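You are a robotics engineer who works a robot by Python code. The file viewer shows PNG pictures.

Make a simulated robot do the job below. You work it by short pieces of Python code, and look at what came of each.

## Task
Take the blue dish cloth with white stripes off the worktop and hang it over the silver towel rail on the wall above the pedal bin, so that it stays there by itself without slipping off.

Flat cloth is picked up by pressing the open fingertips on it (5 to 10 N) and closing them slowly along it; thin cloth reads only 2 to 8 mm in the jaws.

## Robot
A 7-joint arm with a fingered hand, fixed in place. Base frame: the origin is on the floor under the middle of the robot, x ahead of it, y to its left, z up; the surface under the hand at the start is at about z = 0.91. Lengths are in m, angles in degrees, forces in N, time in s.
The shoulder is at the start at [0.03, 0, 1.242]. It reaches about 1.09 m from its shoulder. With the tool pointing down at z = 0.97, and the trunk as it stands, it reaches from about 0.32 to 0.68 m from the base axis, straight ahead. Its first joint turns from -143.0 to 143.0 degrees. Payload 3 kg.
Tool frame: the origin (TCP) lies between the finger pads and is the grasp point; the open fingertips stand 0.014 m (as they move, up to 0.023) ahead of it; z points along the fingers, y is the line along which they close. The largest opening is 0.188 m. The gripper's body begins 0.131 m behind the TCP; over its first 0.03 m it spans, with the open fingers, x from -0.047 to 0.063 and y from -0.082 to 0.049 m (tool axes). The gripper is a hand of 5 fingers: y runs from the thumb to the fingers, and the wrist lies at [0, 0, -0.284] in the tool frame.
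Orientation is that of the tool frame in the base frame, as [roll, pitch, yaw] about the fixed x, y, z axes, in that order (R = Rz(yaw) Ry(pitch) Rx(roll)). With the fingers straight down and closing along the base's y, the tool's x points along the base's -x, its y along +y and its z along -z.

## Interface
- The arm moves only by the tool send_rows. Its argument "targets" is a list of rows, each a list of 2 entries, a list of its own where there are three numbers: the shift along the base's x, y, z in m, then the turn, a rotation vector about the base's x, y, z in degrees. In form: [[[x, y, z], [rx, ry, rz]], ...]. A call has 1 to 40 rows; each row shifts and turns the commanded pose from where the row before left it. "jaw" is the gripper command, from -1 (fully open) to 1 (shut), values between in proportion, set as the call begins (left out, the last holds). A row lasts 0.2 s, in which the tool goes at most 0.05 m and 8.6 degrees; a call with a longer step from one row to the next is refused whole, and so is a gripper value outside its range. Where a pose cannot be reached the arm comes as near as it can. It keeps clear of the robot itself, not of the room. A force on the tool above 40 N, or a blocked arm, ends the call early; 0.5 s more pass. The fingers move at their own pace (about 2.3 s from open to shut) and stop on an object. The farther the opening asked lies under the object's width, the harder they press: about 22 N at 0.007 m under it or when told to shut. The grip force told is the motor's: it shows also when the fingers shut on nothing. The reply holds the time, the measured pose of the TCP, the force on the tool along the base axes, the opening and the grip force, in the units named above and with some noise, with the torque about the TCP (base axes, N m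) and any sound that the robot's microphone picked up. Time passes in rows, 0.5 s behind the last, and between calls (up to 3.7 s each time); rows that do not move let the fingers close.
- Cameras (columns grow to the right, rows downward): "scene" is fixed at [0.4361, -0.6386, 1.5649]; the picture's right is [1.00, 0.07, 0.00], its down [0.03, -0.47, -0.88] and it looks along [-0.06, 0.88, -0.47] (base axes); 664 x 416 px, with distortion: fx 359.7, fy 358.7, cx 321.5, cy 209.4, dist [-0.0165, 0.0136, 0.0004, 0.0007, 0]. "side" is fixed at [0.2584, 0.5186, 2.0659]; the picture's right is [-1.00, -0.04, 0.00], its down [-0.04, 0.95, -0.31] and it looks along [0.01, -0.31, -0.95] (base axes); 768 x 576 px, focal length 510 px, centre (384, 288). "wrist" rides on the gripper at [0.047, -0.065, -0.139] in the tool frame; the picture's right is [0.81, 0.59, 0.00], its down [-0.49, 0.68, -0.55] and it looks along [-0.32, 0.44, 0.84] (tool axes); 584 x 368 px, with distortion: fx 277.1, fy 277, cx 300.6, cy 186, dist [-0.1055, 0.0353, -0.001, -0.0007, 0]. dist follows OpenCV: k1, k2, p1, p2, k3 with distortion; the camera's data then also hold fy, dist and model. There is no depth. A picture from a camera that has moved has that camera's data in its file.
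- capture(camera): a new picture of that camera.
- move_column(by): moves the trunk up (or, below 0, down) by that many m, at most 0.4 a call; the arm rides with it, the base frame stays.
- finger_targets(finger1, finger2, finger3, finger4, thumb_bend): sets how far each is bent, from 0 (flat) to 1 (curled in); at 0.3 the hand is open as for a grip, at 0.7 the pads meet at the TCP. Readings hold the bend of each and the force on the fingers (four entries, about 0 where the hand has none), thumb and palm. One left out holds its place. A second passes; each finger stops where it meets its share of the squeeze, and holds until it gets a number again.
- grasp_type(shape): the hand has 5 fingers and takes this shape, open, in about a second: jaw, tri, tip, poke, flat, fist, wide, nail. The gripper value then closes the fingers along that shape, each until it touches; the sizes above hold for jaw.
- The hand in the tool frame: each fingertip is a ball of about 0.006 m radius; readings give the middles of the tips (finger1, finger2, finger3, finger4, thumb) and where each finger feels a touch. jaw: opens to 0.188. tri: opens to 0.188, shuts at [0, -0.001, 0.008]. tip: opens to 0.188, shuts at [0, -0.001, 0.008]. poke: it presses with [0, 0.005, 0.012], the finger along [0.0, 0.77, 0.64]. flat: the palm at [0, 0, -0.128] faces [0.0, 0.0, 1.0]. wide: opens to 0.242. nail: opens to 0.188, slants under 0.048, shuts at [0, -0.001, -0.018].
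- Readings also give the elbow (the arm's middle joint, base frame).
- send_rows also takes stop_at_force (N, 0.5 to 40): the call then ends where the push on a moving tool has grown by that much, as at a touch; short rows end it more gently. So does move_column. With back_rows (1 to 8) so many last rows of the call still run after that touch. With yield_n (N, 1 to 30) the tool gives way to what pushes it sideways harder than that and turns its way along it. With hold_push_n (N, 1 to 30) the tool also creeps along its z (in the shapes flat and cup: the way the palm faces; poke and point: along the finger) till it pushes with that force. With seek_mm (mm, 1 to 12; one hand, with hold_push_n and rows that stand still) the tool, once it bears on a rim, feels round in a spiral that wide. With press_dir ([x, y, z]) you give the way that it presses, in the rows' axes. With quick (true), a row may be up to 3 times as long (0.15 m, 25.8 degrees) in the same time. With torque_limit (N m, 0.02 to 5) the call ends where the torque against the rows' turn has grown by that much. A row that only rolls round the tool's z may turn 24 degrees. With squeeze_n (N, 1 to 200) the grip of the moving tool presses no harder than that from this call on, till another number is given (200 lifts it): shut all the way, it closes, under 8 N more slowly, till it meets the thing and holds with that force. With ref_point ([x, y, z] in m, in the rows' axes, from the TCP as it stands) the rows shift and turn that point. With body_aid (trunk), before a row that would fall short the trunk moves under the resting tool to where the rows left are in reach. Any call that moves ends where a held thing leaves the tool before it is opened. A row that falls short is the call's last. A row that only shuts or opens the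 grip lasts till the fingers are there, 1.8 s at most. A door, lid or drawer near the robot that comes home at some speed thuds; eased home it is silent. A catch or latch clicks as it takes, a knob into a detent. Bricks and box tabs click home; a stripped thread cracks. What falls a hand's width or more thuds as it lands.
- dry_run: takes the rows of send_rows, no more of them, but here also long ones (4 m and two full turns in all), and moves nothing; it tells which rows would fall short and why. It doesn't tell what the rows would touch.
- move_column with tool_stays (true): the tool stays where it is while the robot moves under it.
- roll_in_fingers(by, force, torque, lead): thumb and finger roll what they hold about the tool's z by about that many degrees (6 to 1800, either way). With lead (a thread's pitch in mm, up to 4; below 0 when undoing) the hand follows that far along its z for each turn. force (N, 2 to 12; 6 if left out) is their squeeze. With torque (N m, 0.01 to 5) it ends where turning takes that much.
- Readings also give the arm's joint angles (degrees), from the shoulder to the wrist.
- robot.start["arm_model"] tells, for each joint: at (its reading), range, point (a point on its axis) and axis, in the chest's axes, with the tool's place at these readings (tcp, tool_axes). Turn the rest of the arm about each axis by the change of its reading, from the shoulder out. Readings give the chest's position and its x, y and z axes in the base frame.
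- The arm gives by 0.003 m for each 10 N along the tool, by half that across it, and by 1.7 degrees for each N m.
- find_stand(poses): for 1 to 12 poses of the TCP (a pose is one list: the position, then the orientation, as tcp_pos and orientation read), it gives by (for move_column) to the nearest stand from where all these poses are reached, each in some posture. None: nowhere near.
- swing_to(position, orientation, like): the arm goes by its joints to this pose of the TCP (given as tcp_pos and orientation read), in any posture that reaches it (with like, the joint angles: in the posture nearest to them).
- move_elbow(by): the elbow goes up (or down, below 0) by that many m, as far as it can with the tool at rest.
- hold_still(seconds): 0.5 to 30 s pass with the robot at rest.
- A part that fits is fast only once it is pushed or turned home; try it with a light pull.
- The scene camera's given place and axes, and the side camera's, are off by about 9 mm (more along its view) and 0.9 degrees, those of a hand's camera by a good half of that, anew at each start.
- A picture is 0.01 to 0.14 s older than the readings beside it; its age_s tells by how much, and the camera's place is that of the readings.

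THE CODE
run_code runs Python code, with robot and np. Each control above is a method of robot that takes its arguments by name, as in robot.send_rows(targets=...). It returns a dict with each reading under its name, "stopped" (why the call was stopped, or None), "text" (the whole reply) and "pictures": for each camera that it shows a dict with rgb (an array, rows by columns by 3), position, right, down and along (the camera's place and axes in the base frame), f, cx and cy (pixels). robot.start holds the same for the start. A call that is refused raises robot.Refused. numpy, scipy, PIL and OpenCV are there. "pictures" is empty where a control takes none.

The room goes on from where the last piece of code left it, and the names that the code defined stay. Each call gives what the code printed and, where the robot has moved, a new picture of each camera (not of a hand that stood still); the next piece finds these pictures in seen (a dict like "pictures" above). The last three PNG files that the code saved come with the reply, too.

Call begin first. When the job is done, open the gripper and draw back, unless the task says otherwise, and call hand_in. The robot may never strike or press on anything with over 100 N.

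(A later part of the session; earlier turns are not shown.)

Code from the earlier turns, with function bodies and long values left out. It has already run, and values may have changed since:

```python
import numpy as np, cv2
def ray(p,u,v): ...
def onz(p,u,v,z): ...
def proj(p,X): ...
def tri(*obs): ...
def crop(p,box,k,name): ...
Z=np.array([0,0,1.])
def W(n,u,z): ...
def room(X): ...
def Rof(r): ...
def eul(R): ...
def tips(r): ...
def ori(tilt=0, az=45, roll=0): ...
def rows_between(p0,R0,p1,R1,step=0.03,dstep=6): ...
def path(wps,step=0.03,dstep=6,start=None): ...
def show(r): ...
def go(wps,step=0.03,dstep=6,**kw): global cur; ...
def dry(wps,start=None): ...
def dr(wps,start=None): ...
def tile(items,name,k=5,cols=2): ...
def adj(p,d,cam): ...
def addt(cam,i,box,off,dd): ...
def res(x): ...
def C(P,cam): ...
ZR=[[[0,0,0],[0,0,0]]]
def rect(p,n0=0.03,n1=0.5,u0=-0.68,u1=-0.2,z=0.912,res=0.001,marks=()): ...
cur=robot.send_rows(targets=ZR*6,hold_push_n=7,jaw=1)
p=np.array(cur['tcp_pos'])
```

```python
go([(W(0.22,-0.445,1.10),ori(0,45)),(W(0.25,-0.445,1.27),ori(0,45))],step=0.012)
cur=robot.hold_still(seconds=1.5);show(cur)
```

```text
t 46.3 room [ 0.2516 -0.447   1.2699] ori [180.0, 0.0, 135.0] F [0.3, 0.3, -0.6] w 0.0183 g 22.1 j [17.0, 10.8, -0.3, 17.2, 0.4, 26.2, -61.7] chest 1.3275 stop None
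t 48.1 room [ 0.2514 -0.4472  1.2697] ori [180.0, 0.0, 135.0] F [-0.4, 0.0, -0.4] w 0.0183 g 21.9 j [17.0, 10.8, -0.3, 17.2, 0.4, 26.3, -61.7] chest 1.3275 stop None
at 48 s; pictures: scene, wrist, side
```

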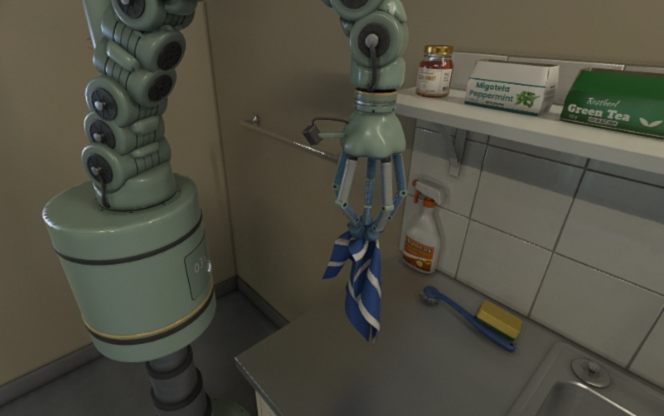

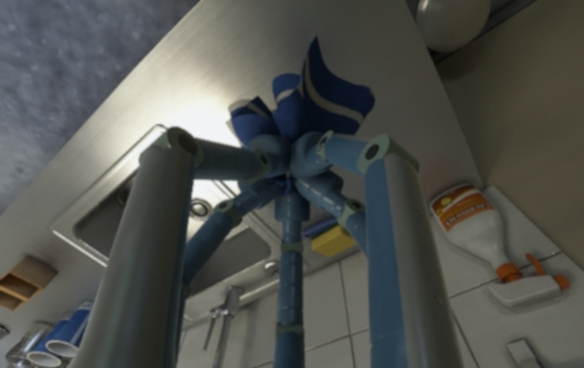

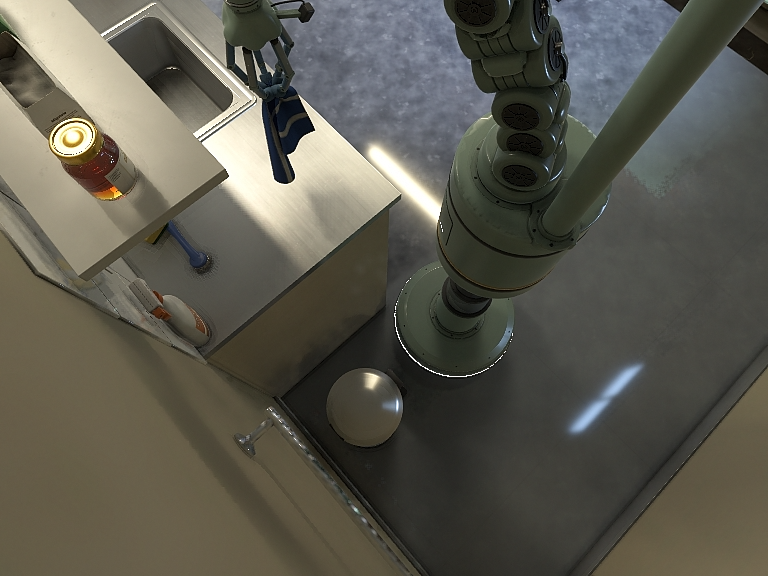

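```python
P=dict(seen);H0=(cur,P)
tile([(P['scene'],(300,200,420,350),[]),(P['side'],(225,50,345,200),[]),(P['wrist'],(215,20,385,170),[])],'a.png',5,3)
print(room(tri((C(P,'scene'),371,341),(C(P,'side'),284,183))[0]),tri((C(P,'scene'),371,341),(C(P,'side'),284,183))[1])
print(room(tri((C(P,'scene'),323,279),(C(P,'side'),314,129),(C(P,'wrist'),316,36))[0]),tri((C(P,'scene'),323,279),(C(P,'side'),314,129),(C(P,'wrist'),316,36))[1])
```

```text
[ 0.2935 -0.4451  0.9639] [0.0055, 0.0055]
[ 0.206  -0.3932  1.1494] [0.0004, 0.0005, 0.0007]
at 48 s; pictures: none, as the robot has not moved
```

View /workdir/runs/start0/a.png

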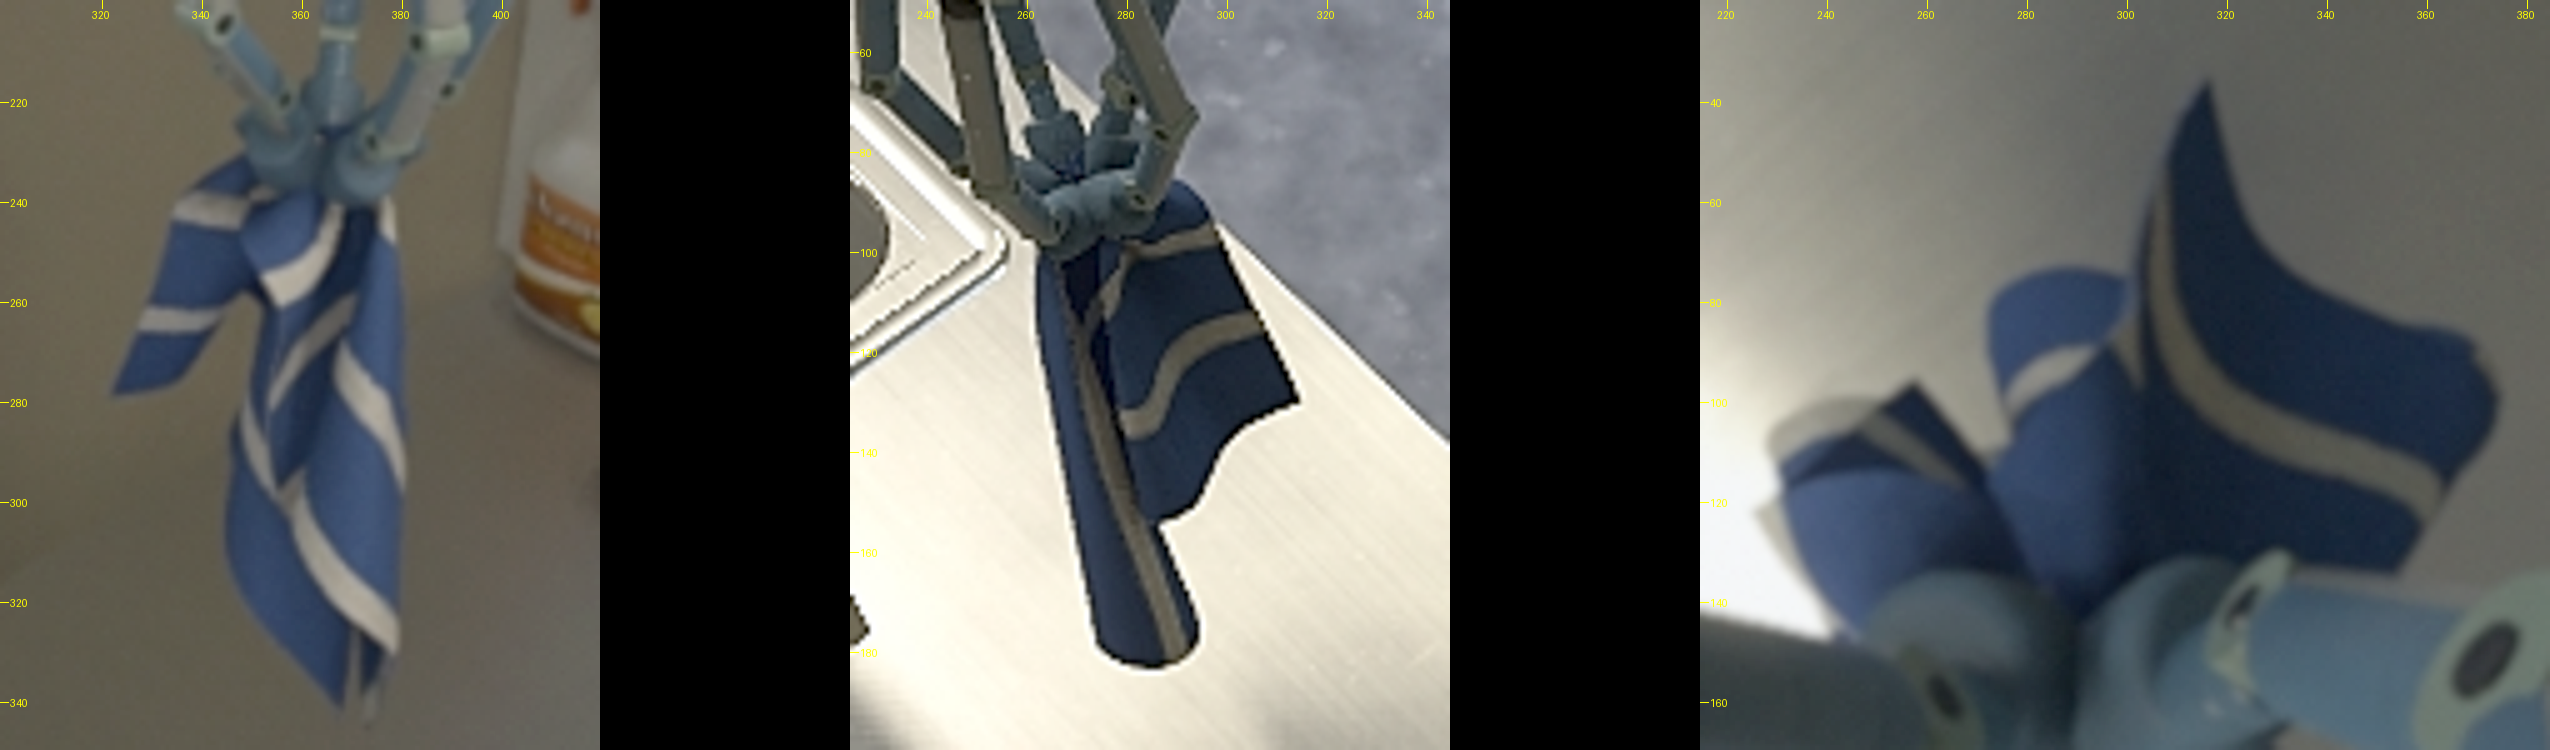

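```python
HS=[H0]
for az in (0,-45,90):
    go([(W(0.25,-0.445,1.27),ori(0,az))],dstep=5)
    cur=robot.hold_still(seconds=1.0)
    P={c:robot.capture(camera=c)['pictures'][c] for c in ('scene','side','wrist')};HS.append((cur,P))
go([(W(0.25,-0.445,1.27),ori(0,45))],dstep=5)
order=[3,0,1,2]
tile([(HS[i][1]['scene'],(315,210,425,360),[proj(C(HS[i][1],'scene'),np.array(HS[i][0]['tcp_pos'])-k*0.05*Z)[0] for k in range(7)]) for i in order]+[(HS[i][1]['side'],(225,60,335,210),[proj(C(HS[i][1],'side'),np.array(HS[i][0]['tcp_pos'])-k*0.05*Z)[0] for k in range(7)]) for i in order],'a.png',4,4)
```

```text
t 54.9 room [ 0.2478 -0.443   1.2684] ori [179.9, 0.0, 90.2] F [0.3, -0.3, -0.5] w 0.0178 g 21.6 j [21.7, 10.5, -3.9, 17.4, 6.9, 26.3, -19.1] chest 1.3275 stop None
t 60.4 room [ 0.2508 -0.4467  1.2708] ori [179.9, 0.2, 45.0] F [0.3, -0.1, -0.8] w 0.0176 g 22.7 j [26.5, 10.6, -7.7, 16.8, 13.1, 26.8, 24.6] chest 1.3275 stop None
t 69.4 room [ 0.2487 -0.4443  1.2708] ori [-179.6, 0.2, -179.9] F [-0.3, 0.2, 0.4] w 0.0171 g 22.5 j [12.9, 10.5, 2.9, 17.3, -5.3, 26.3, -105.0] chest 1.327 stop None
t 74.7 room [ 0.2499 -0.4466  1.2699] ori [180.0, 0.0, 135.0] F [-0.4, 0.2, -0.5] w 0.0166 g 21.8 j [17.6, 10.7, -0.8, 17.2, 1.3, 26.4, -62.1] chest 1.327 stop None
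at 75 s; pictures: scene, wrist, side, a.png
```

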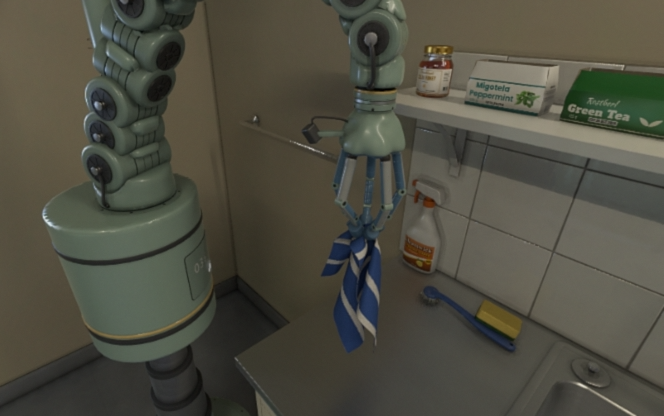

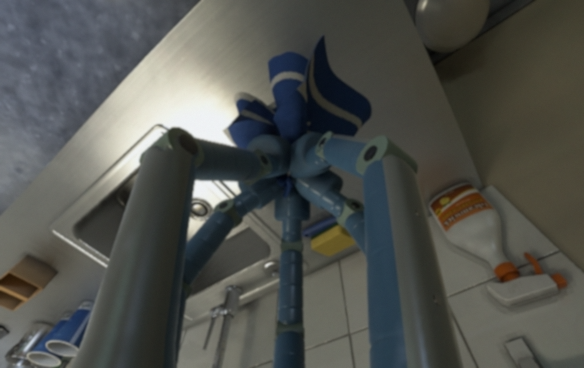

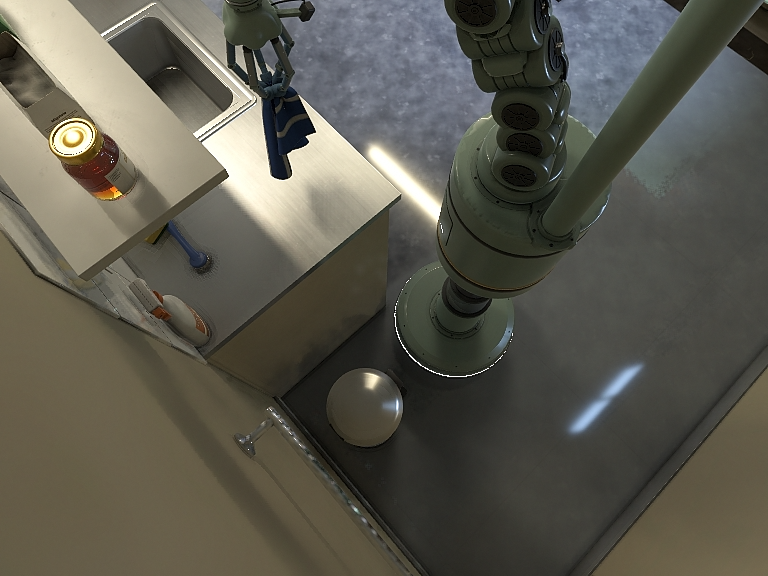

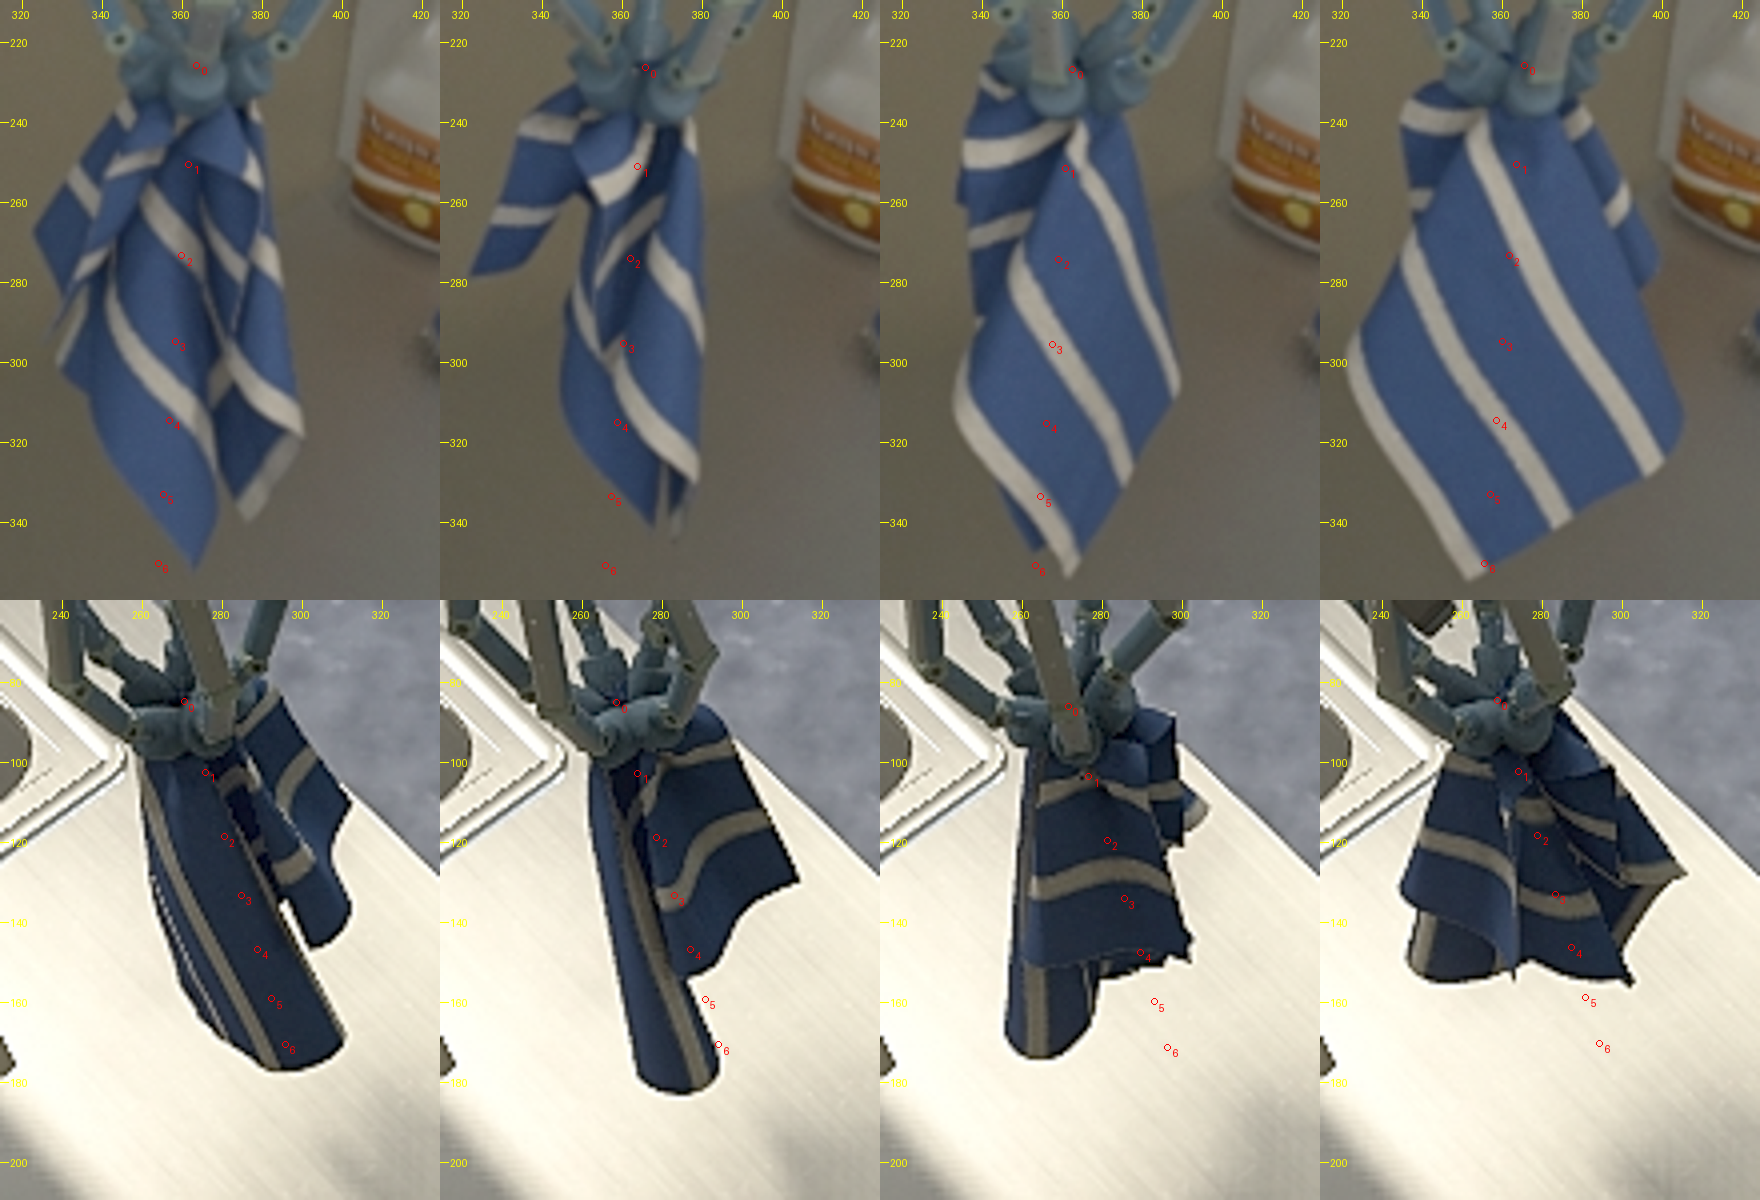

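```python
wp=[(W(0.30,-0.26,1.27),ori(0,45,-15)),(W(0.39,-0.08,1.27),ori(0,45,-35)),(W(0.48,0.05,1.32),ori(3,45,-45)),(W(0.55,0.17,1.47),ori(22,45,-45)),(W(0.60,0.19,1.49),ori(32,45,-45))]
rest=[(W(0.675,0.2,1.49),ori(38,45,-45)),(W(0.675,0.2,1.27),ori(36,45,-45)),(W(0.6,0.2,1.24),ori(28,45,-45)),(W(0.58,0.2,1.08),ori(20,45,-45))]
r=robot.dry_run(targets=path(wp+rest,10,400));print(r['text'])
if r['text'].startswith('every'):
    go(wp,step=0.02,dstep=4);cur=robot.hold_still(seconds=1.0);show(cur)
```

```text
every row is in reach
fingertips at the last pose, as now bent (base frame): [[0.263, 0.552, 1.075], [0.264, 0.559, 1.077], [0.274, 0.562, 1.078], [0.277, 0.551, 1.077], [0.269, 0.544, 1.073]]
t 88.1 room [0.5398 0.1612 1.4561] ori [165.6, 13.8, 178.2] F [-0.2, -0.4, -1.0] w 0.0164 g 22.1 j [-33.9, 8.4, -17.1, 6.9, 27.5, 33.2, -24.3] chest 1.3275 stop None
t 89.9 room [0.5995 0.1919 1.492 ] ori [156.2, 21.9, 175.5] F [-1.4, -0.4, -0.7] w 0.0163 g 21.8 j [-32.2, 10.3, -19.1, 3.2, 22.4, 31.7, -17.6] chest 1.3276 stop None
t 91.2 room [0.5996 0.1918 1.4919] ori [156.1, 21.9, 175.5] F [-0.4, -0.2, -1.4] w 0.0163 g 22.2 j [-32.3, 10.2, -19.1, 3.3, 22.6, 31.6, -17.8] chest 1.3276 stop None
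at 91 s; pictures: scene, wrist, side
```

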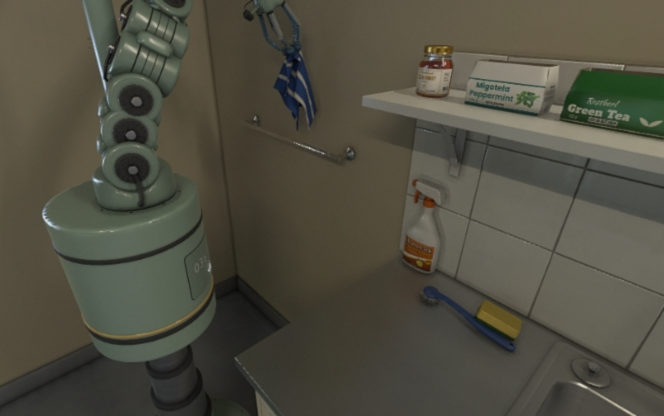

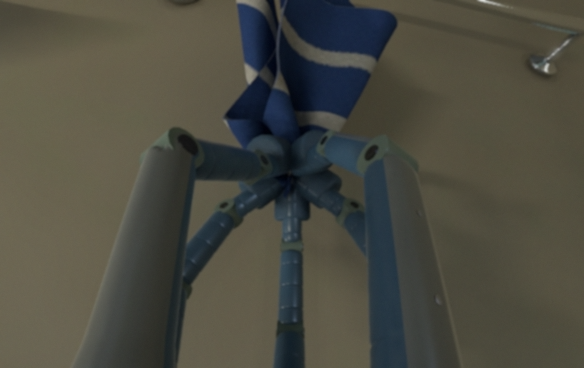

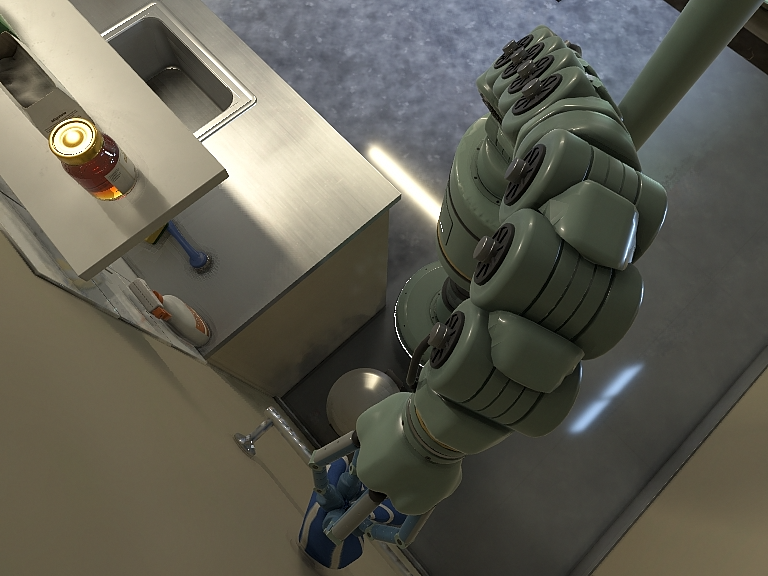

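```python
RN,RZ,WN=0.634,1.167,0.70
def look(name='a.png',P=None,sb=(245,30,365,190),db=(265,416,425,576)):
    P=P or seen;t=room(cur['tcp_pos'])
    pts=[W(RN,u,RZ) for u in (0.1,0.2,0.3)]+[W(WN,u,RZ) for u in (0.1,0.2,0.3)]+[W(t[0],t[1],t[2]-k) for k in (0,0.1,0.2,0.3)]
    tile([(P['scene'],sb,proj(C(P,'scene'),np.array(pts))),(P['side'],db,proj(C(P,'side'),np.array(pts)))],name,6,2)
look()
```

```text
at 91 s; pictures: a.png
```

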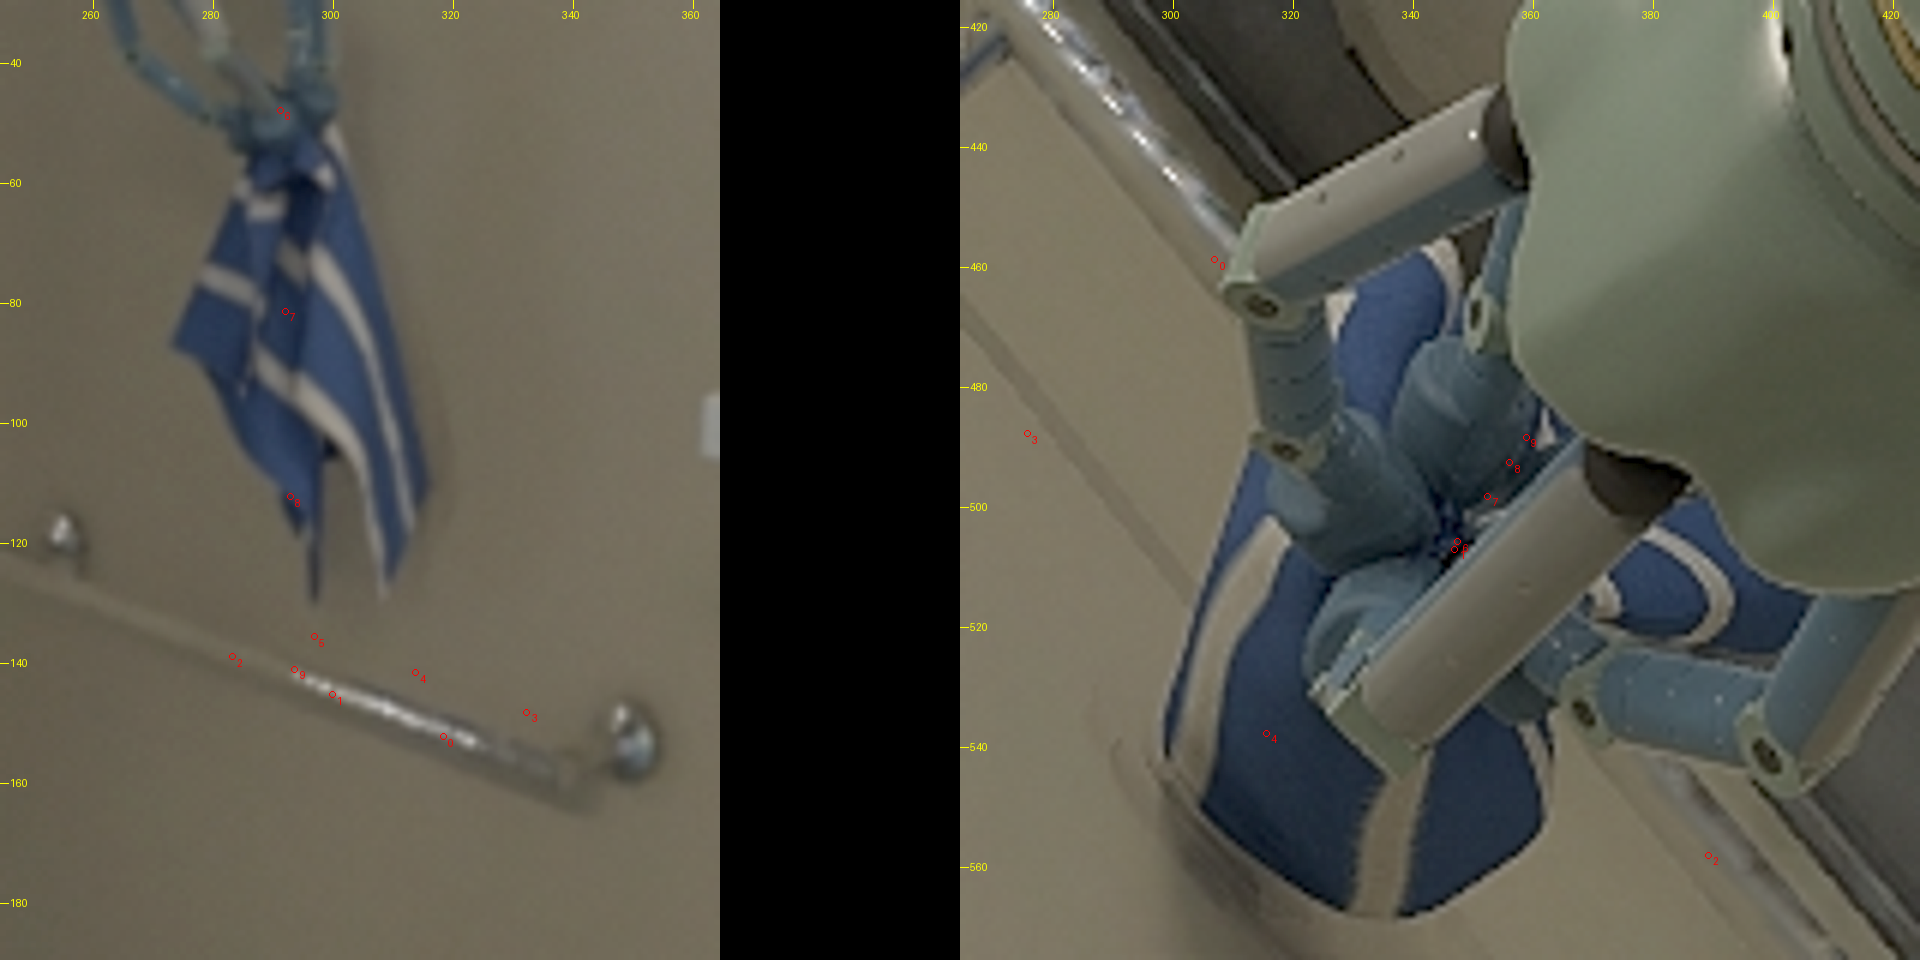

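View /workdir/runs/start0/a.png

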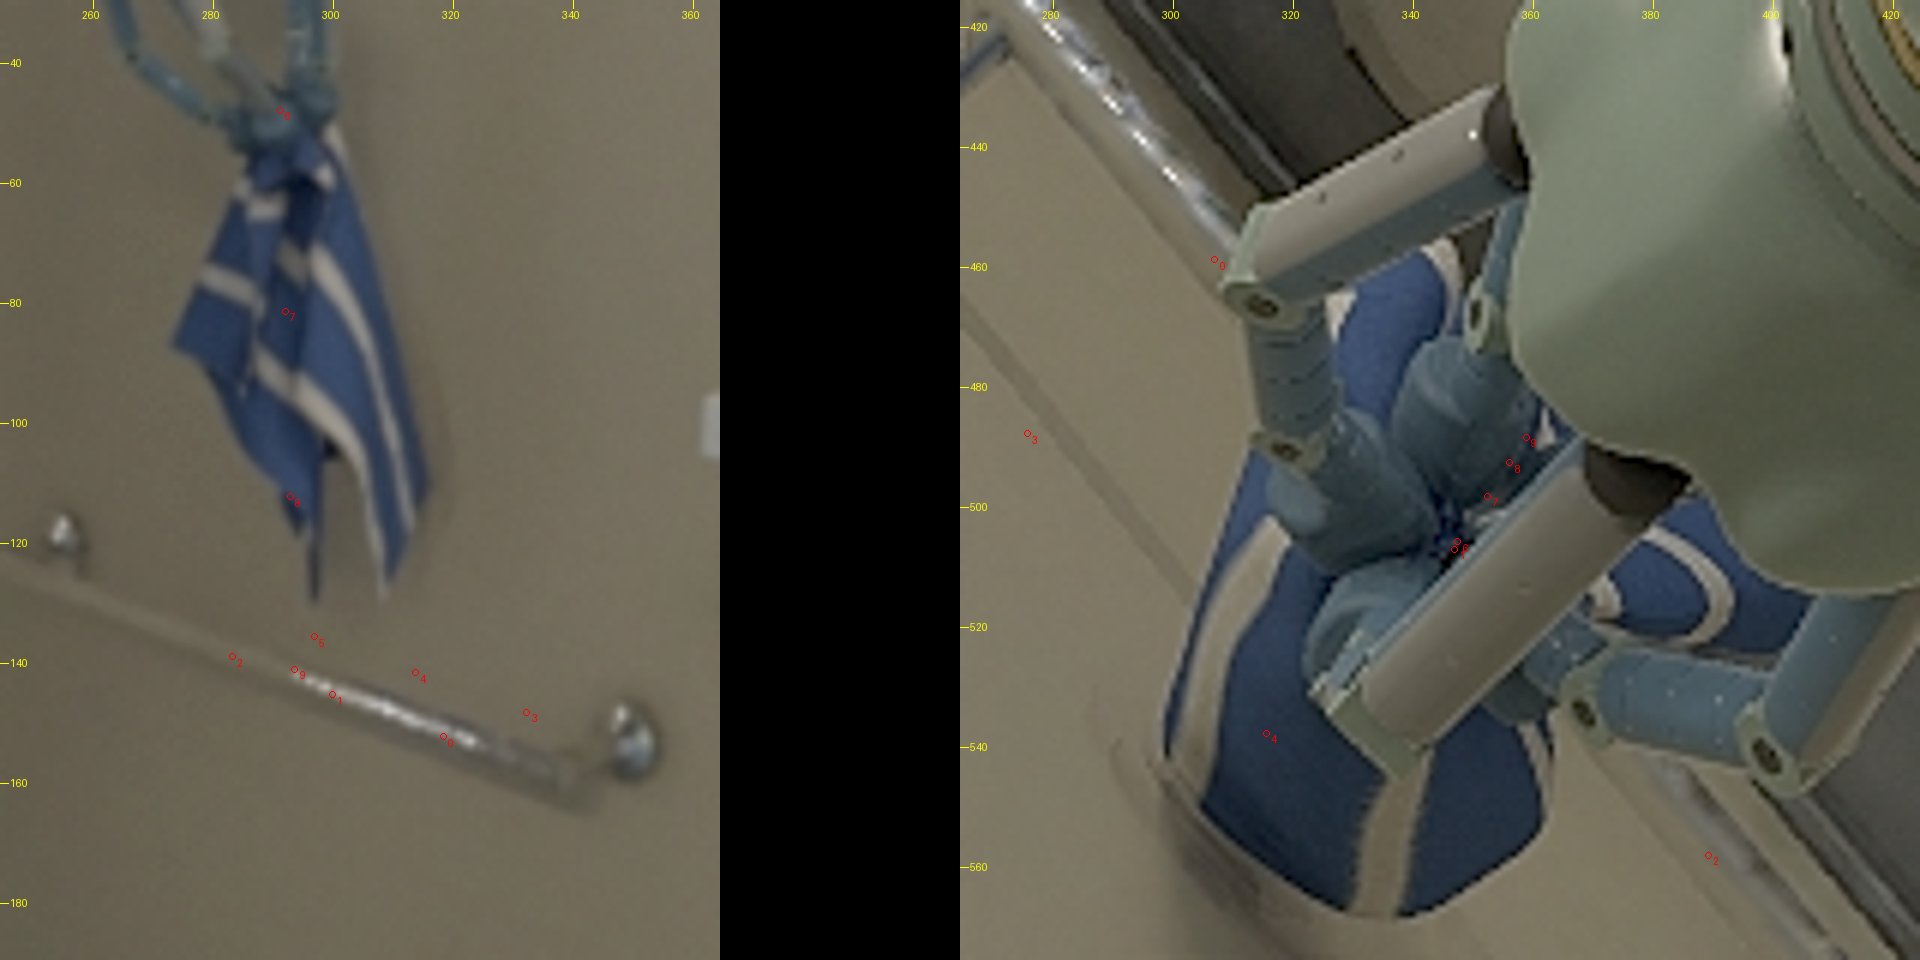

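```python
go([(W(0.662,0.2,1.485),ori(35,45,-45))],step=0.01,dstep=2,stop_at_force=8)
cur=robot.hold_still(seconds=0.7);show(cur)
P={c:robot.capture(camera=c)['pictures'][c] for c in ('scene','side')};look(P=P)
```

```text
t 97.0 room [0.6624 0.1988 1.4837] ori [153.6, 24.1, 174.3] F [0.4, 0.2, 0.9] w 0.0163 g 21.9 j [-40.6, 17.1, -16.0, -2.7, 4.0, 34.2, -15.8] chest 1.329 stop None
t 98.0 room [0.6623 0.1991 1.4836] ori [153.6, 24.1, 174.3] F [-0.3, -0.5, -1.3] w 0.0163 g 21.6 j [-40.6, 17.1, -16.0, -2.7, 4.0, 34.2, -15.8] chest 1.329 stop None
at 98 s; pictures: scene, wrist, side, a.png
```

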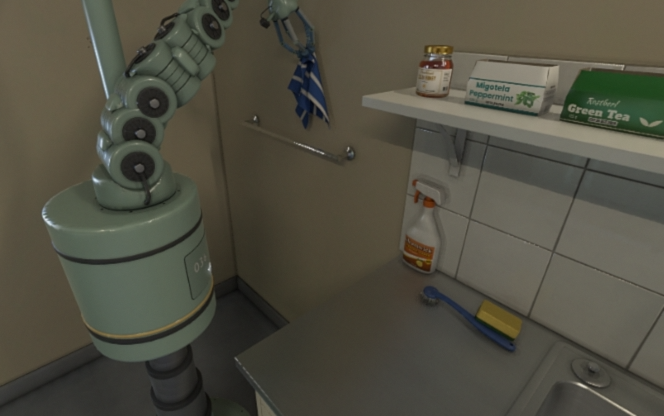

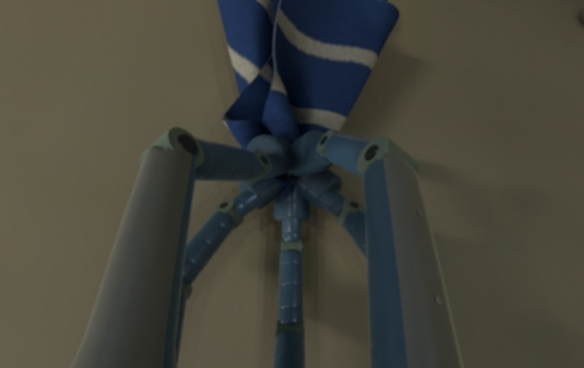

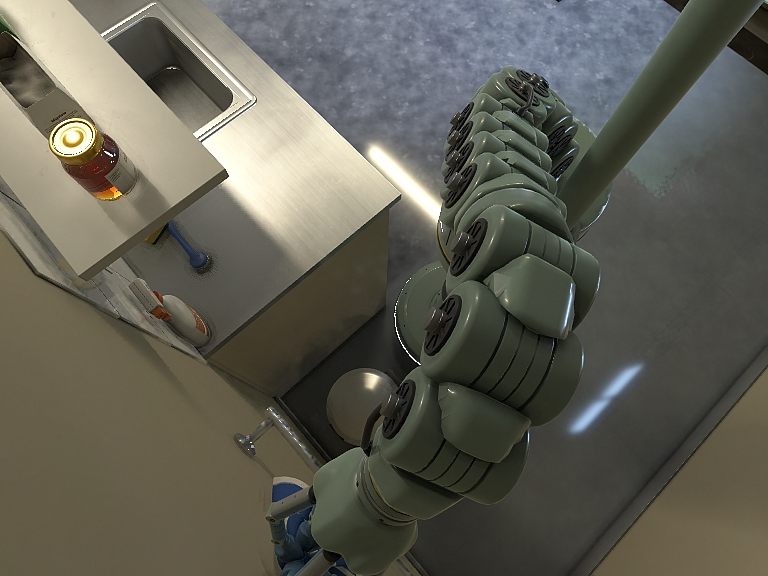

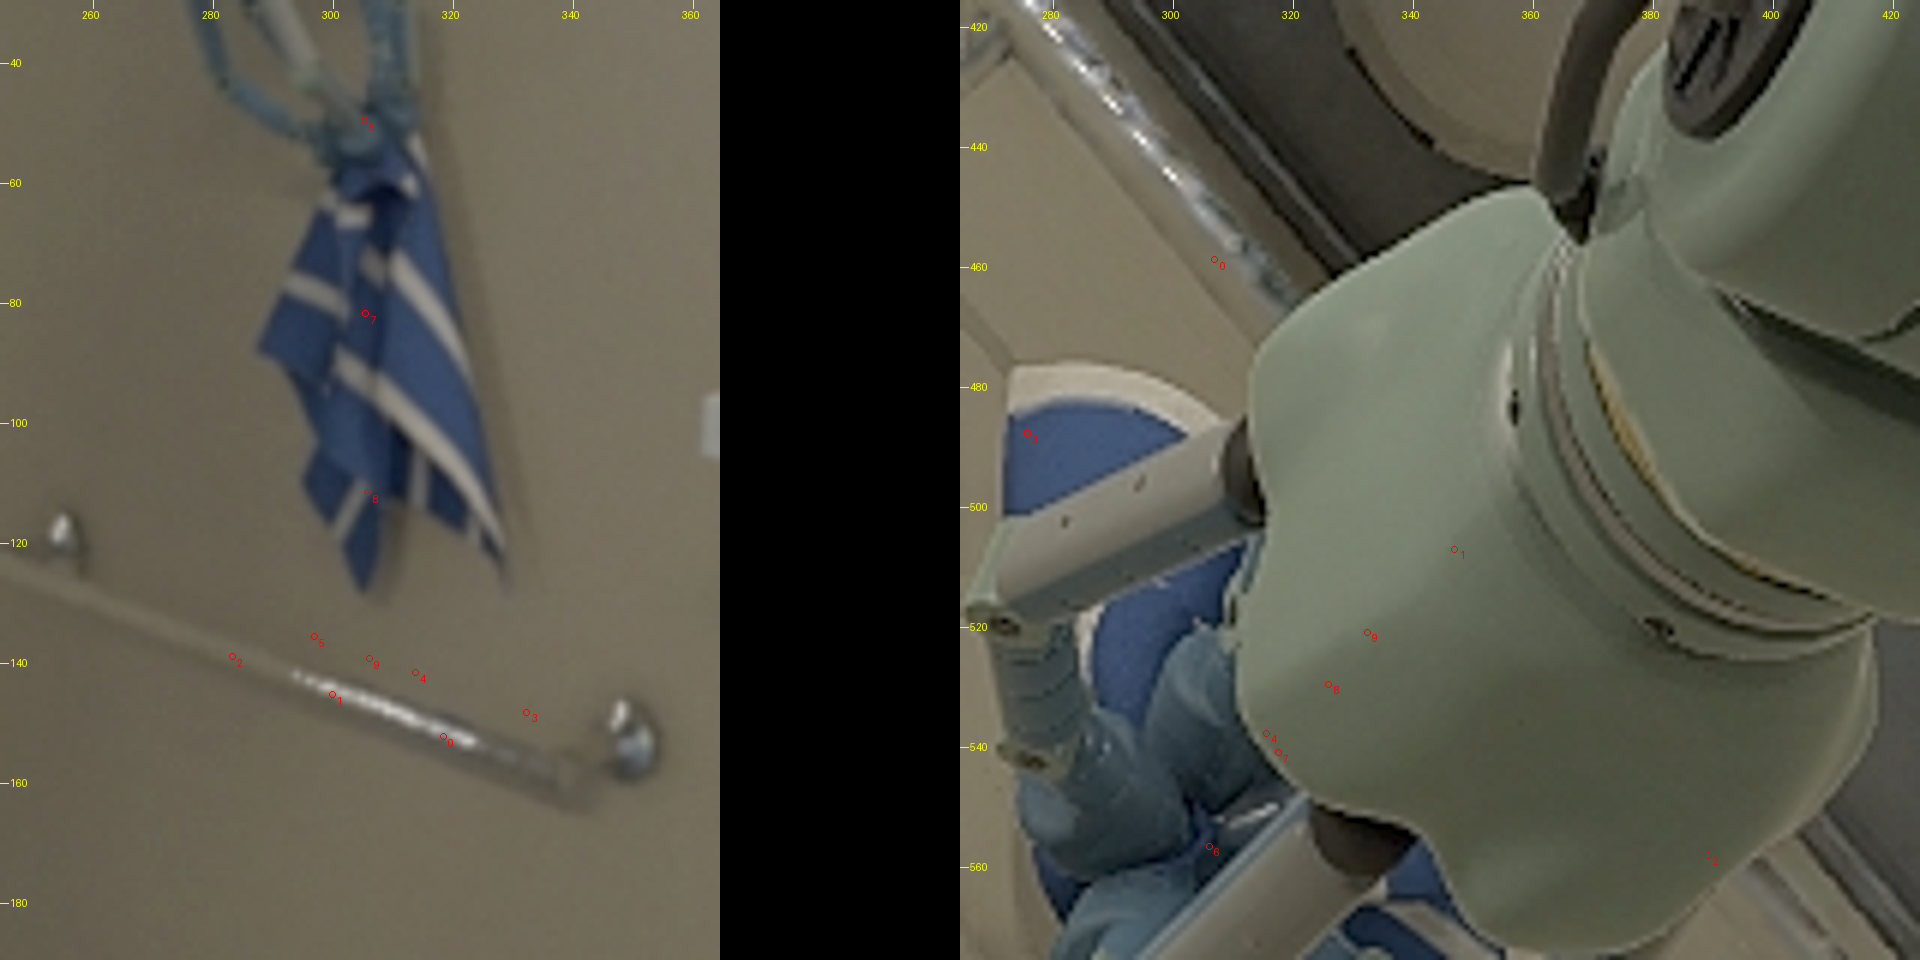

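```python
def snap(**k):
    global cur
    cur=robot.hold_still(seconds=0.6)
    P={c:robot.capture(camera=c)['pictures'][c] for c in ('scene','side')};look(P=P,**k);return P
go([(W(0.657,0.2,1.40),ori(32,45,-45))],step=0.008,dstep=2,stop_at_force=8)
P=snap(sb=(245,50,365,210),db=(255,416,415,576))
```

```text
t 102.1 room [0.6574 0.2013 1.3997] ori [156.4, 22.0, 175.2] F [-0.8, -0.5, 1.0] w 0.0163 g 21.7 j [-45.1, 13.1, -15.6, 7.7, 9.6, 25.2, -17.6] chest 1.3271 stop None
at 104 s; pictures: scene, wrist, side, a.png
```

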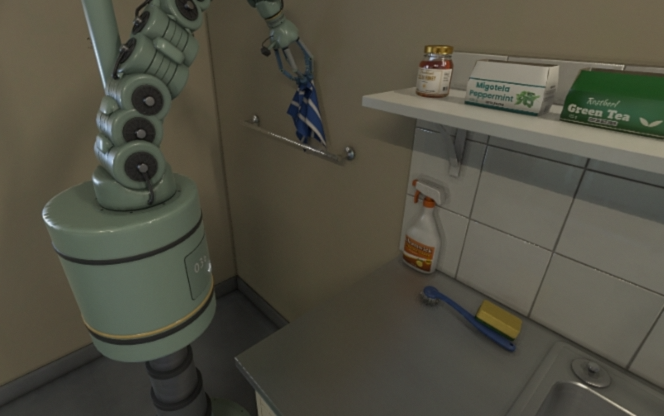

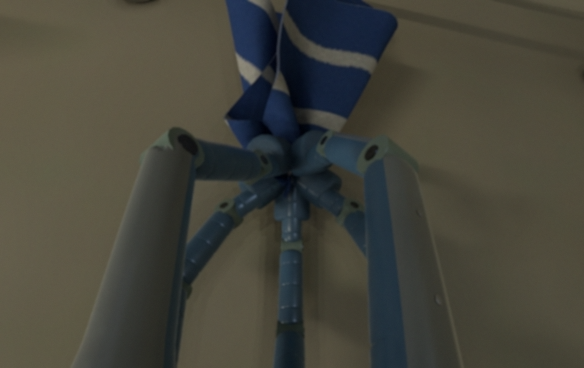

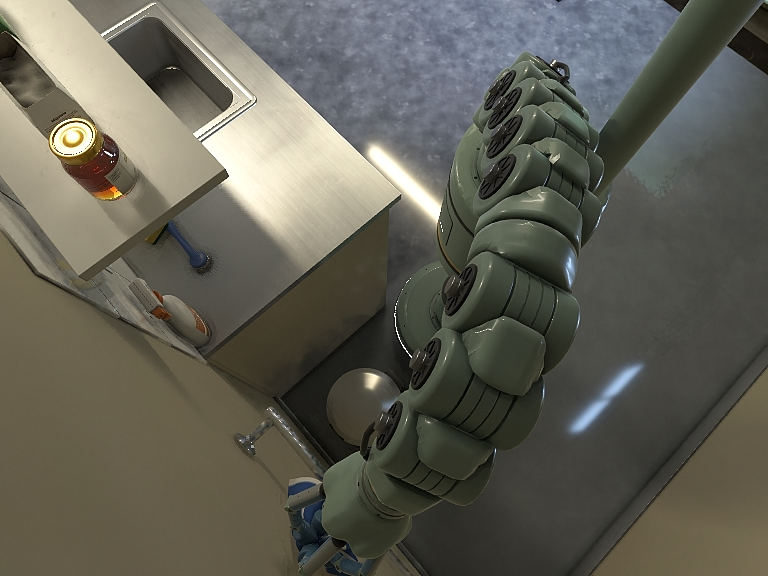

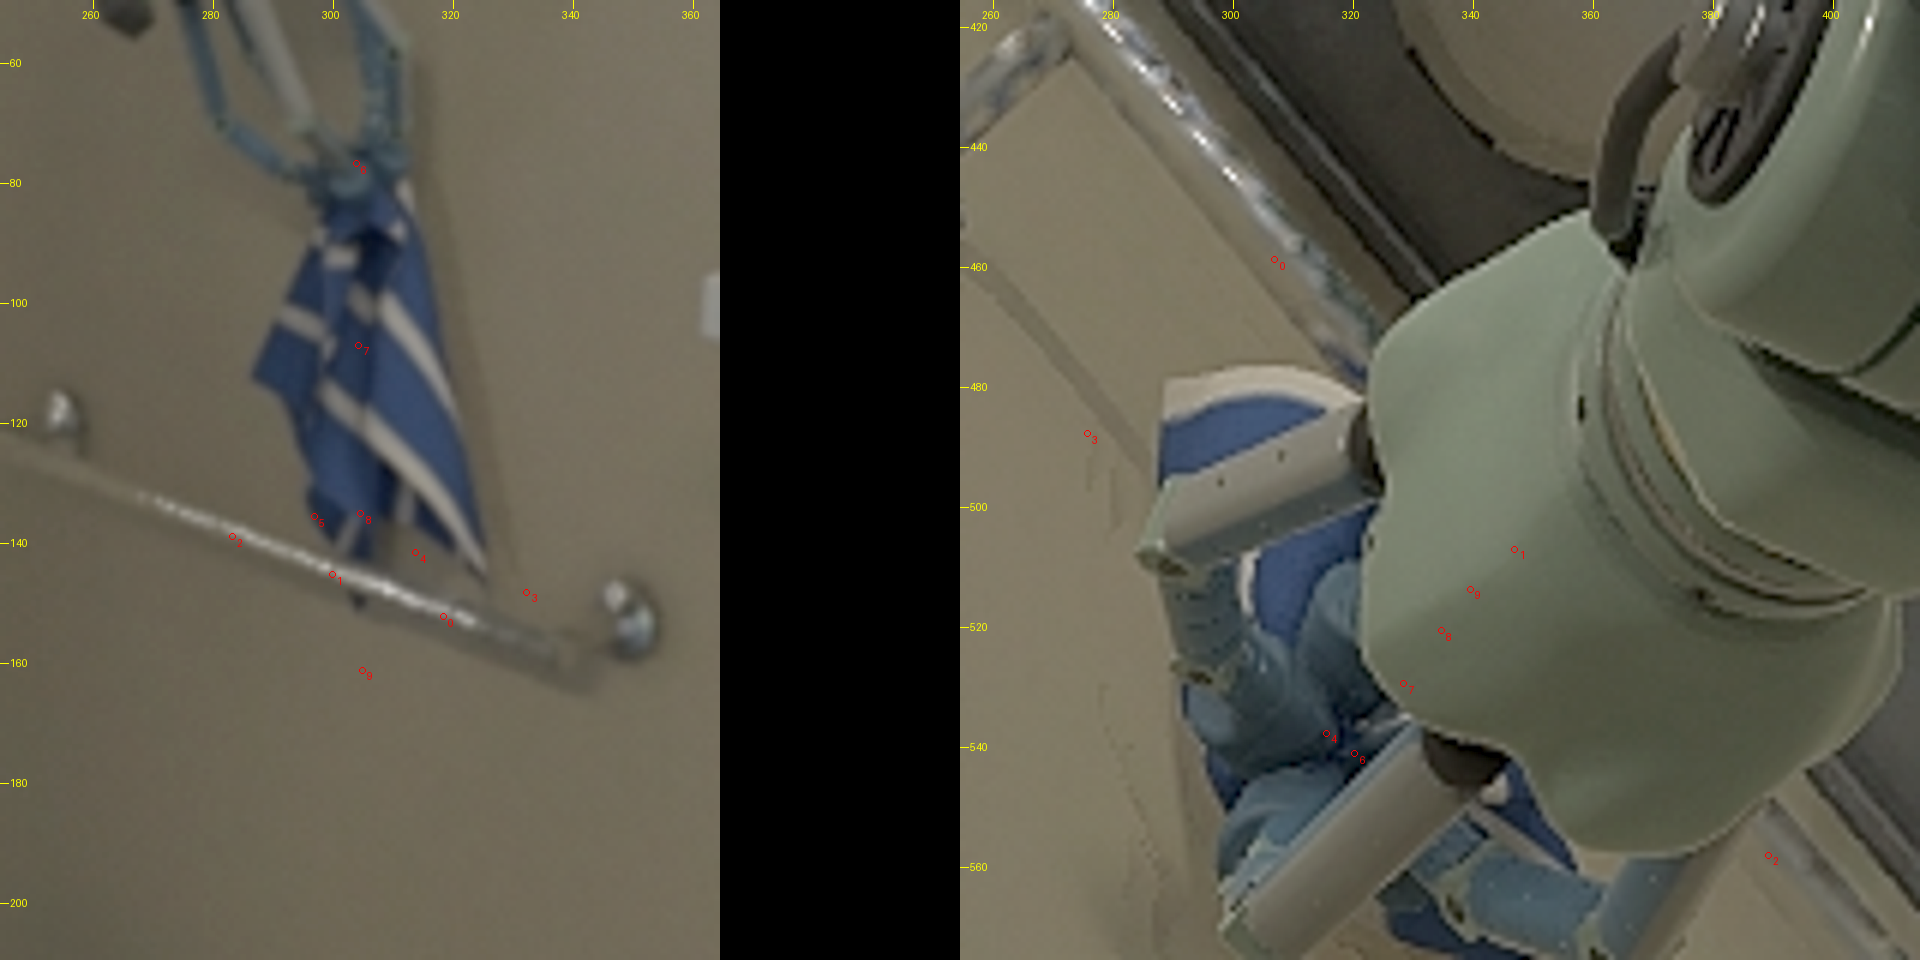

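```python
go([(W(0.655,0.2,1.30),ori(32,45,-45))],step=0.008,dstep=2,stop_at_force=8)
P=snap(sb=(245,60,365,220),db=(255,416,415,576))
```

```text
t 107.9 room [0.6537 0.1999 1.299 ] ori [156.4, 22.0, 175.7] F [0.9, -0.1, -0.2] w 0.0163 g 21.8 j [-47.5, 12.4, -17.6, 14.3, 13.8, 17.3, -18.7] chest 1.3271 stop None
at 109 s; pictures: scene, wrist, side, a.png
```

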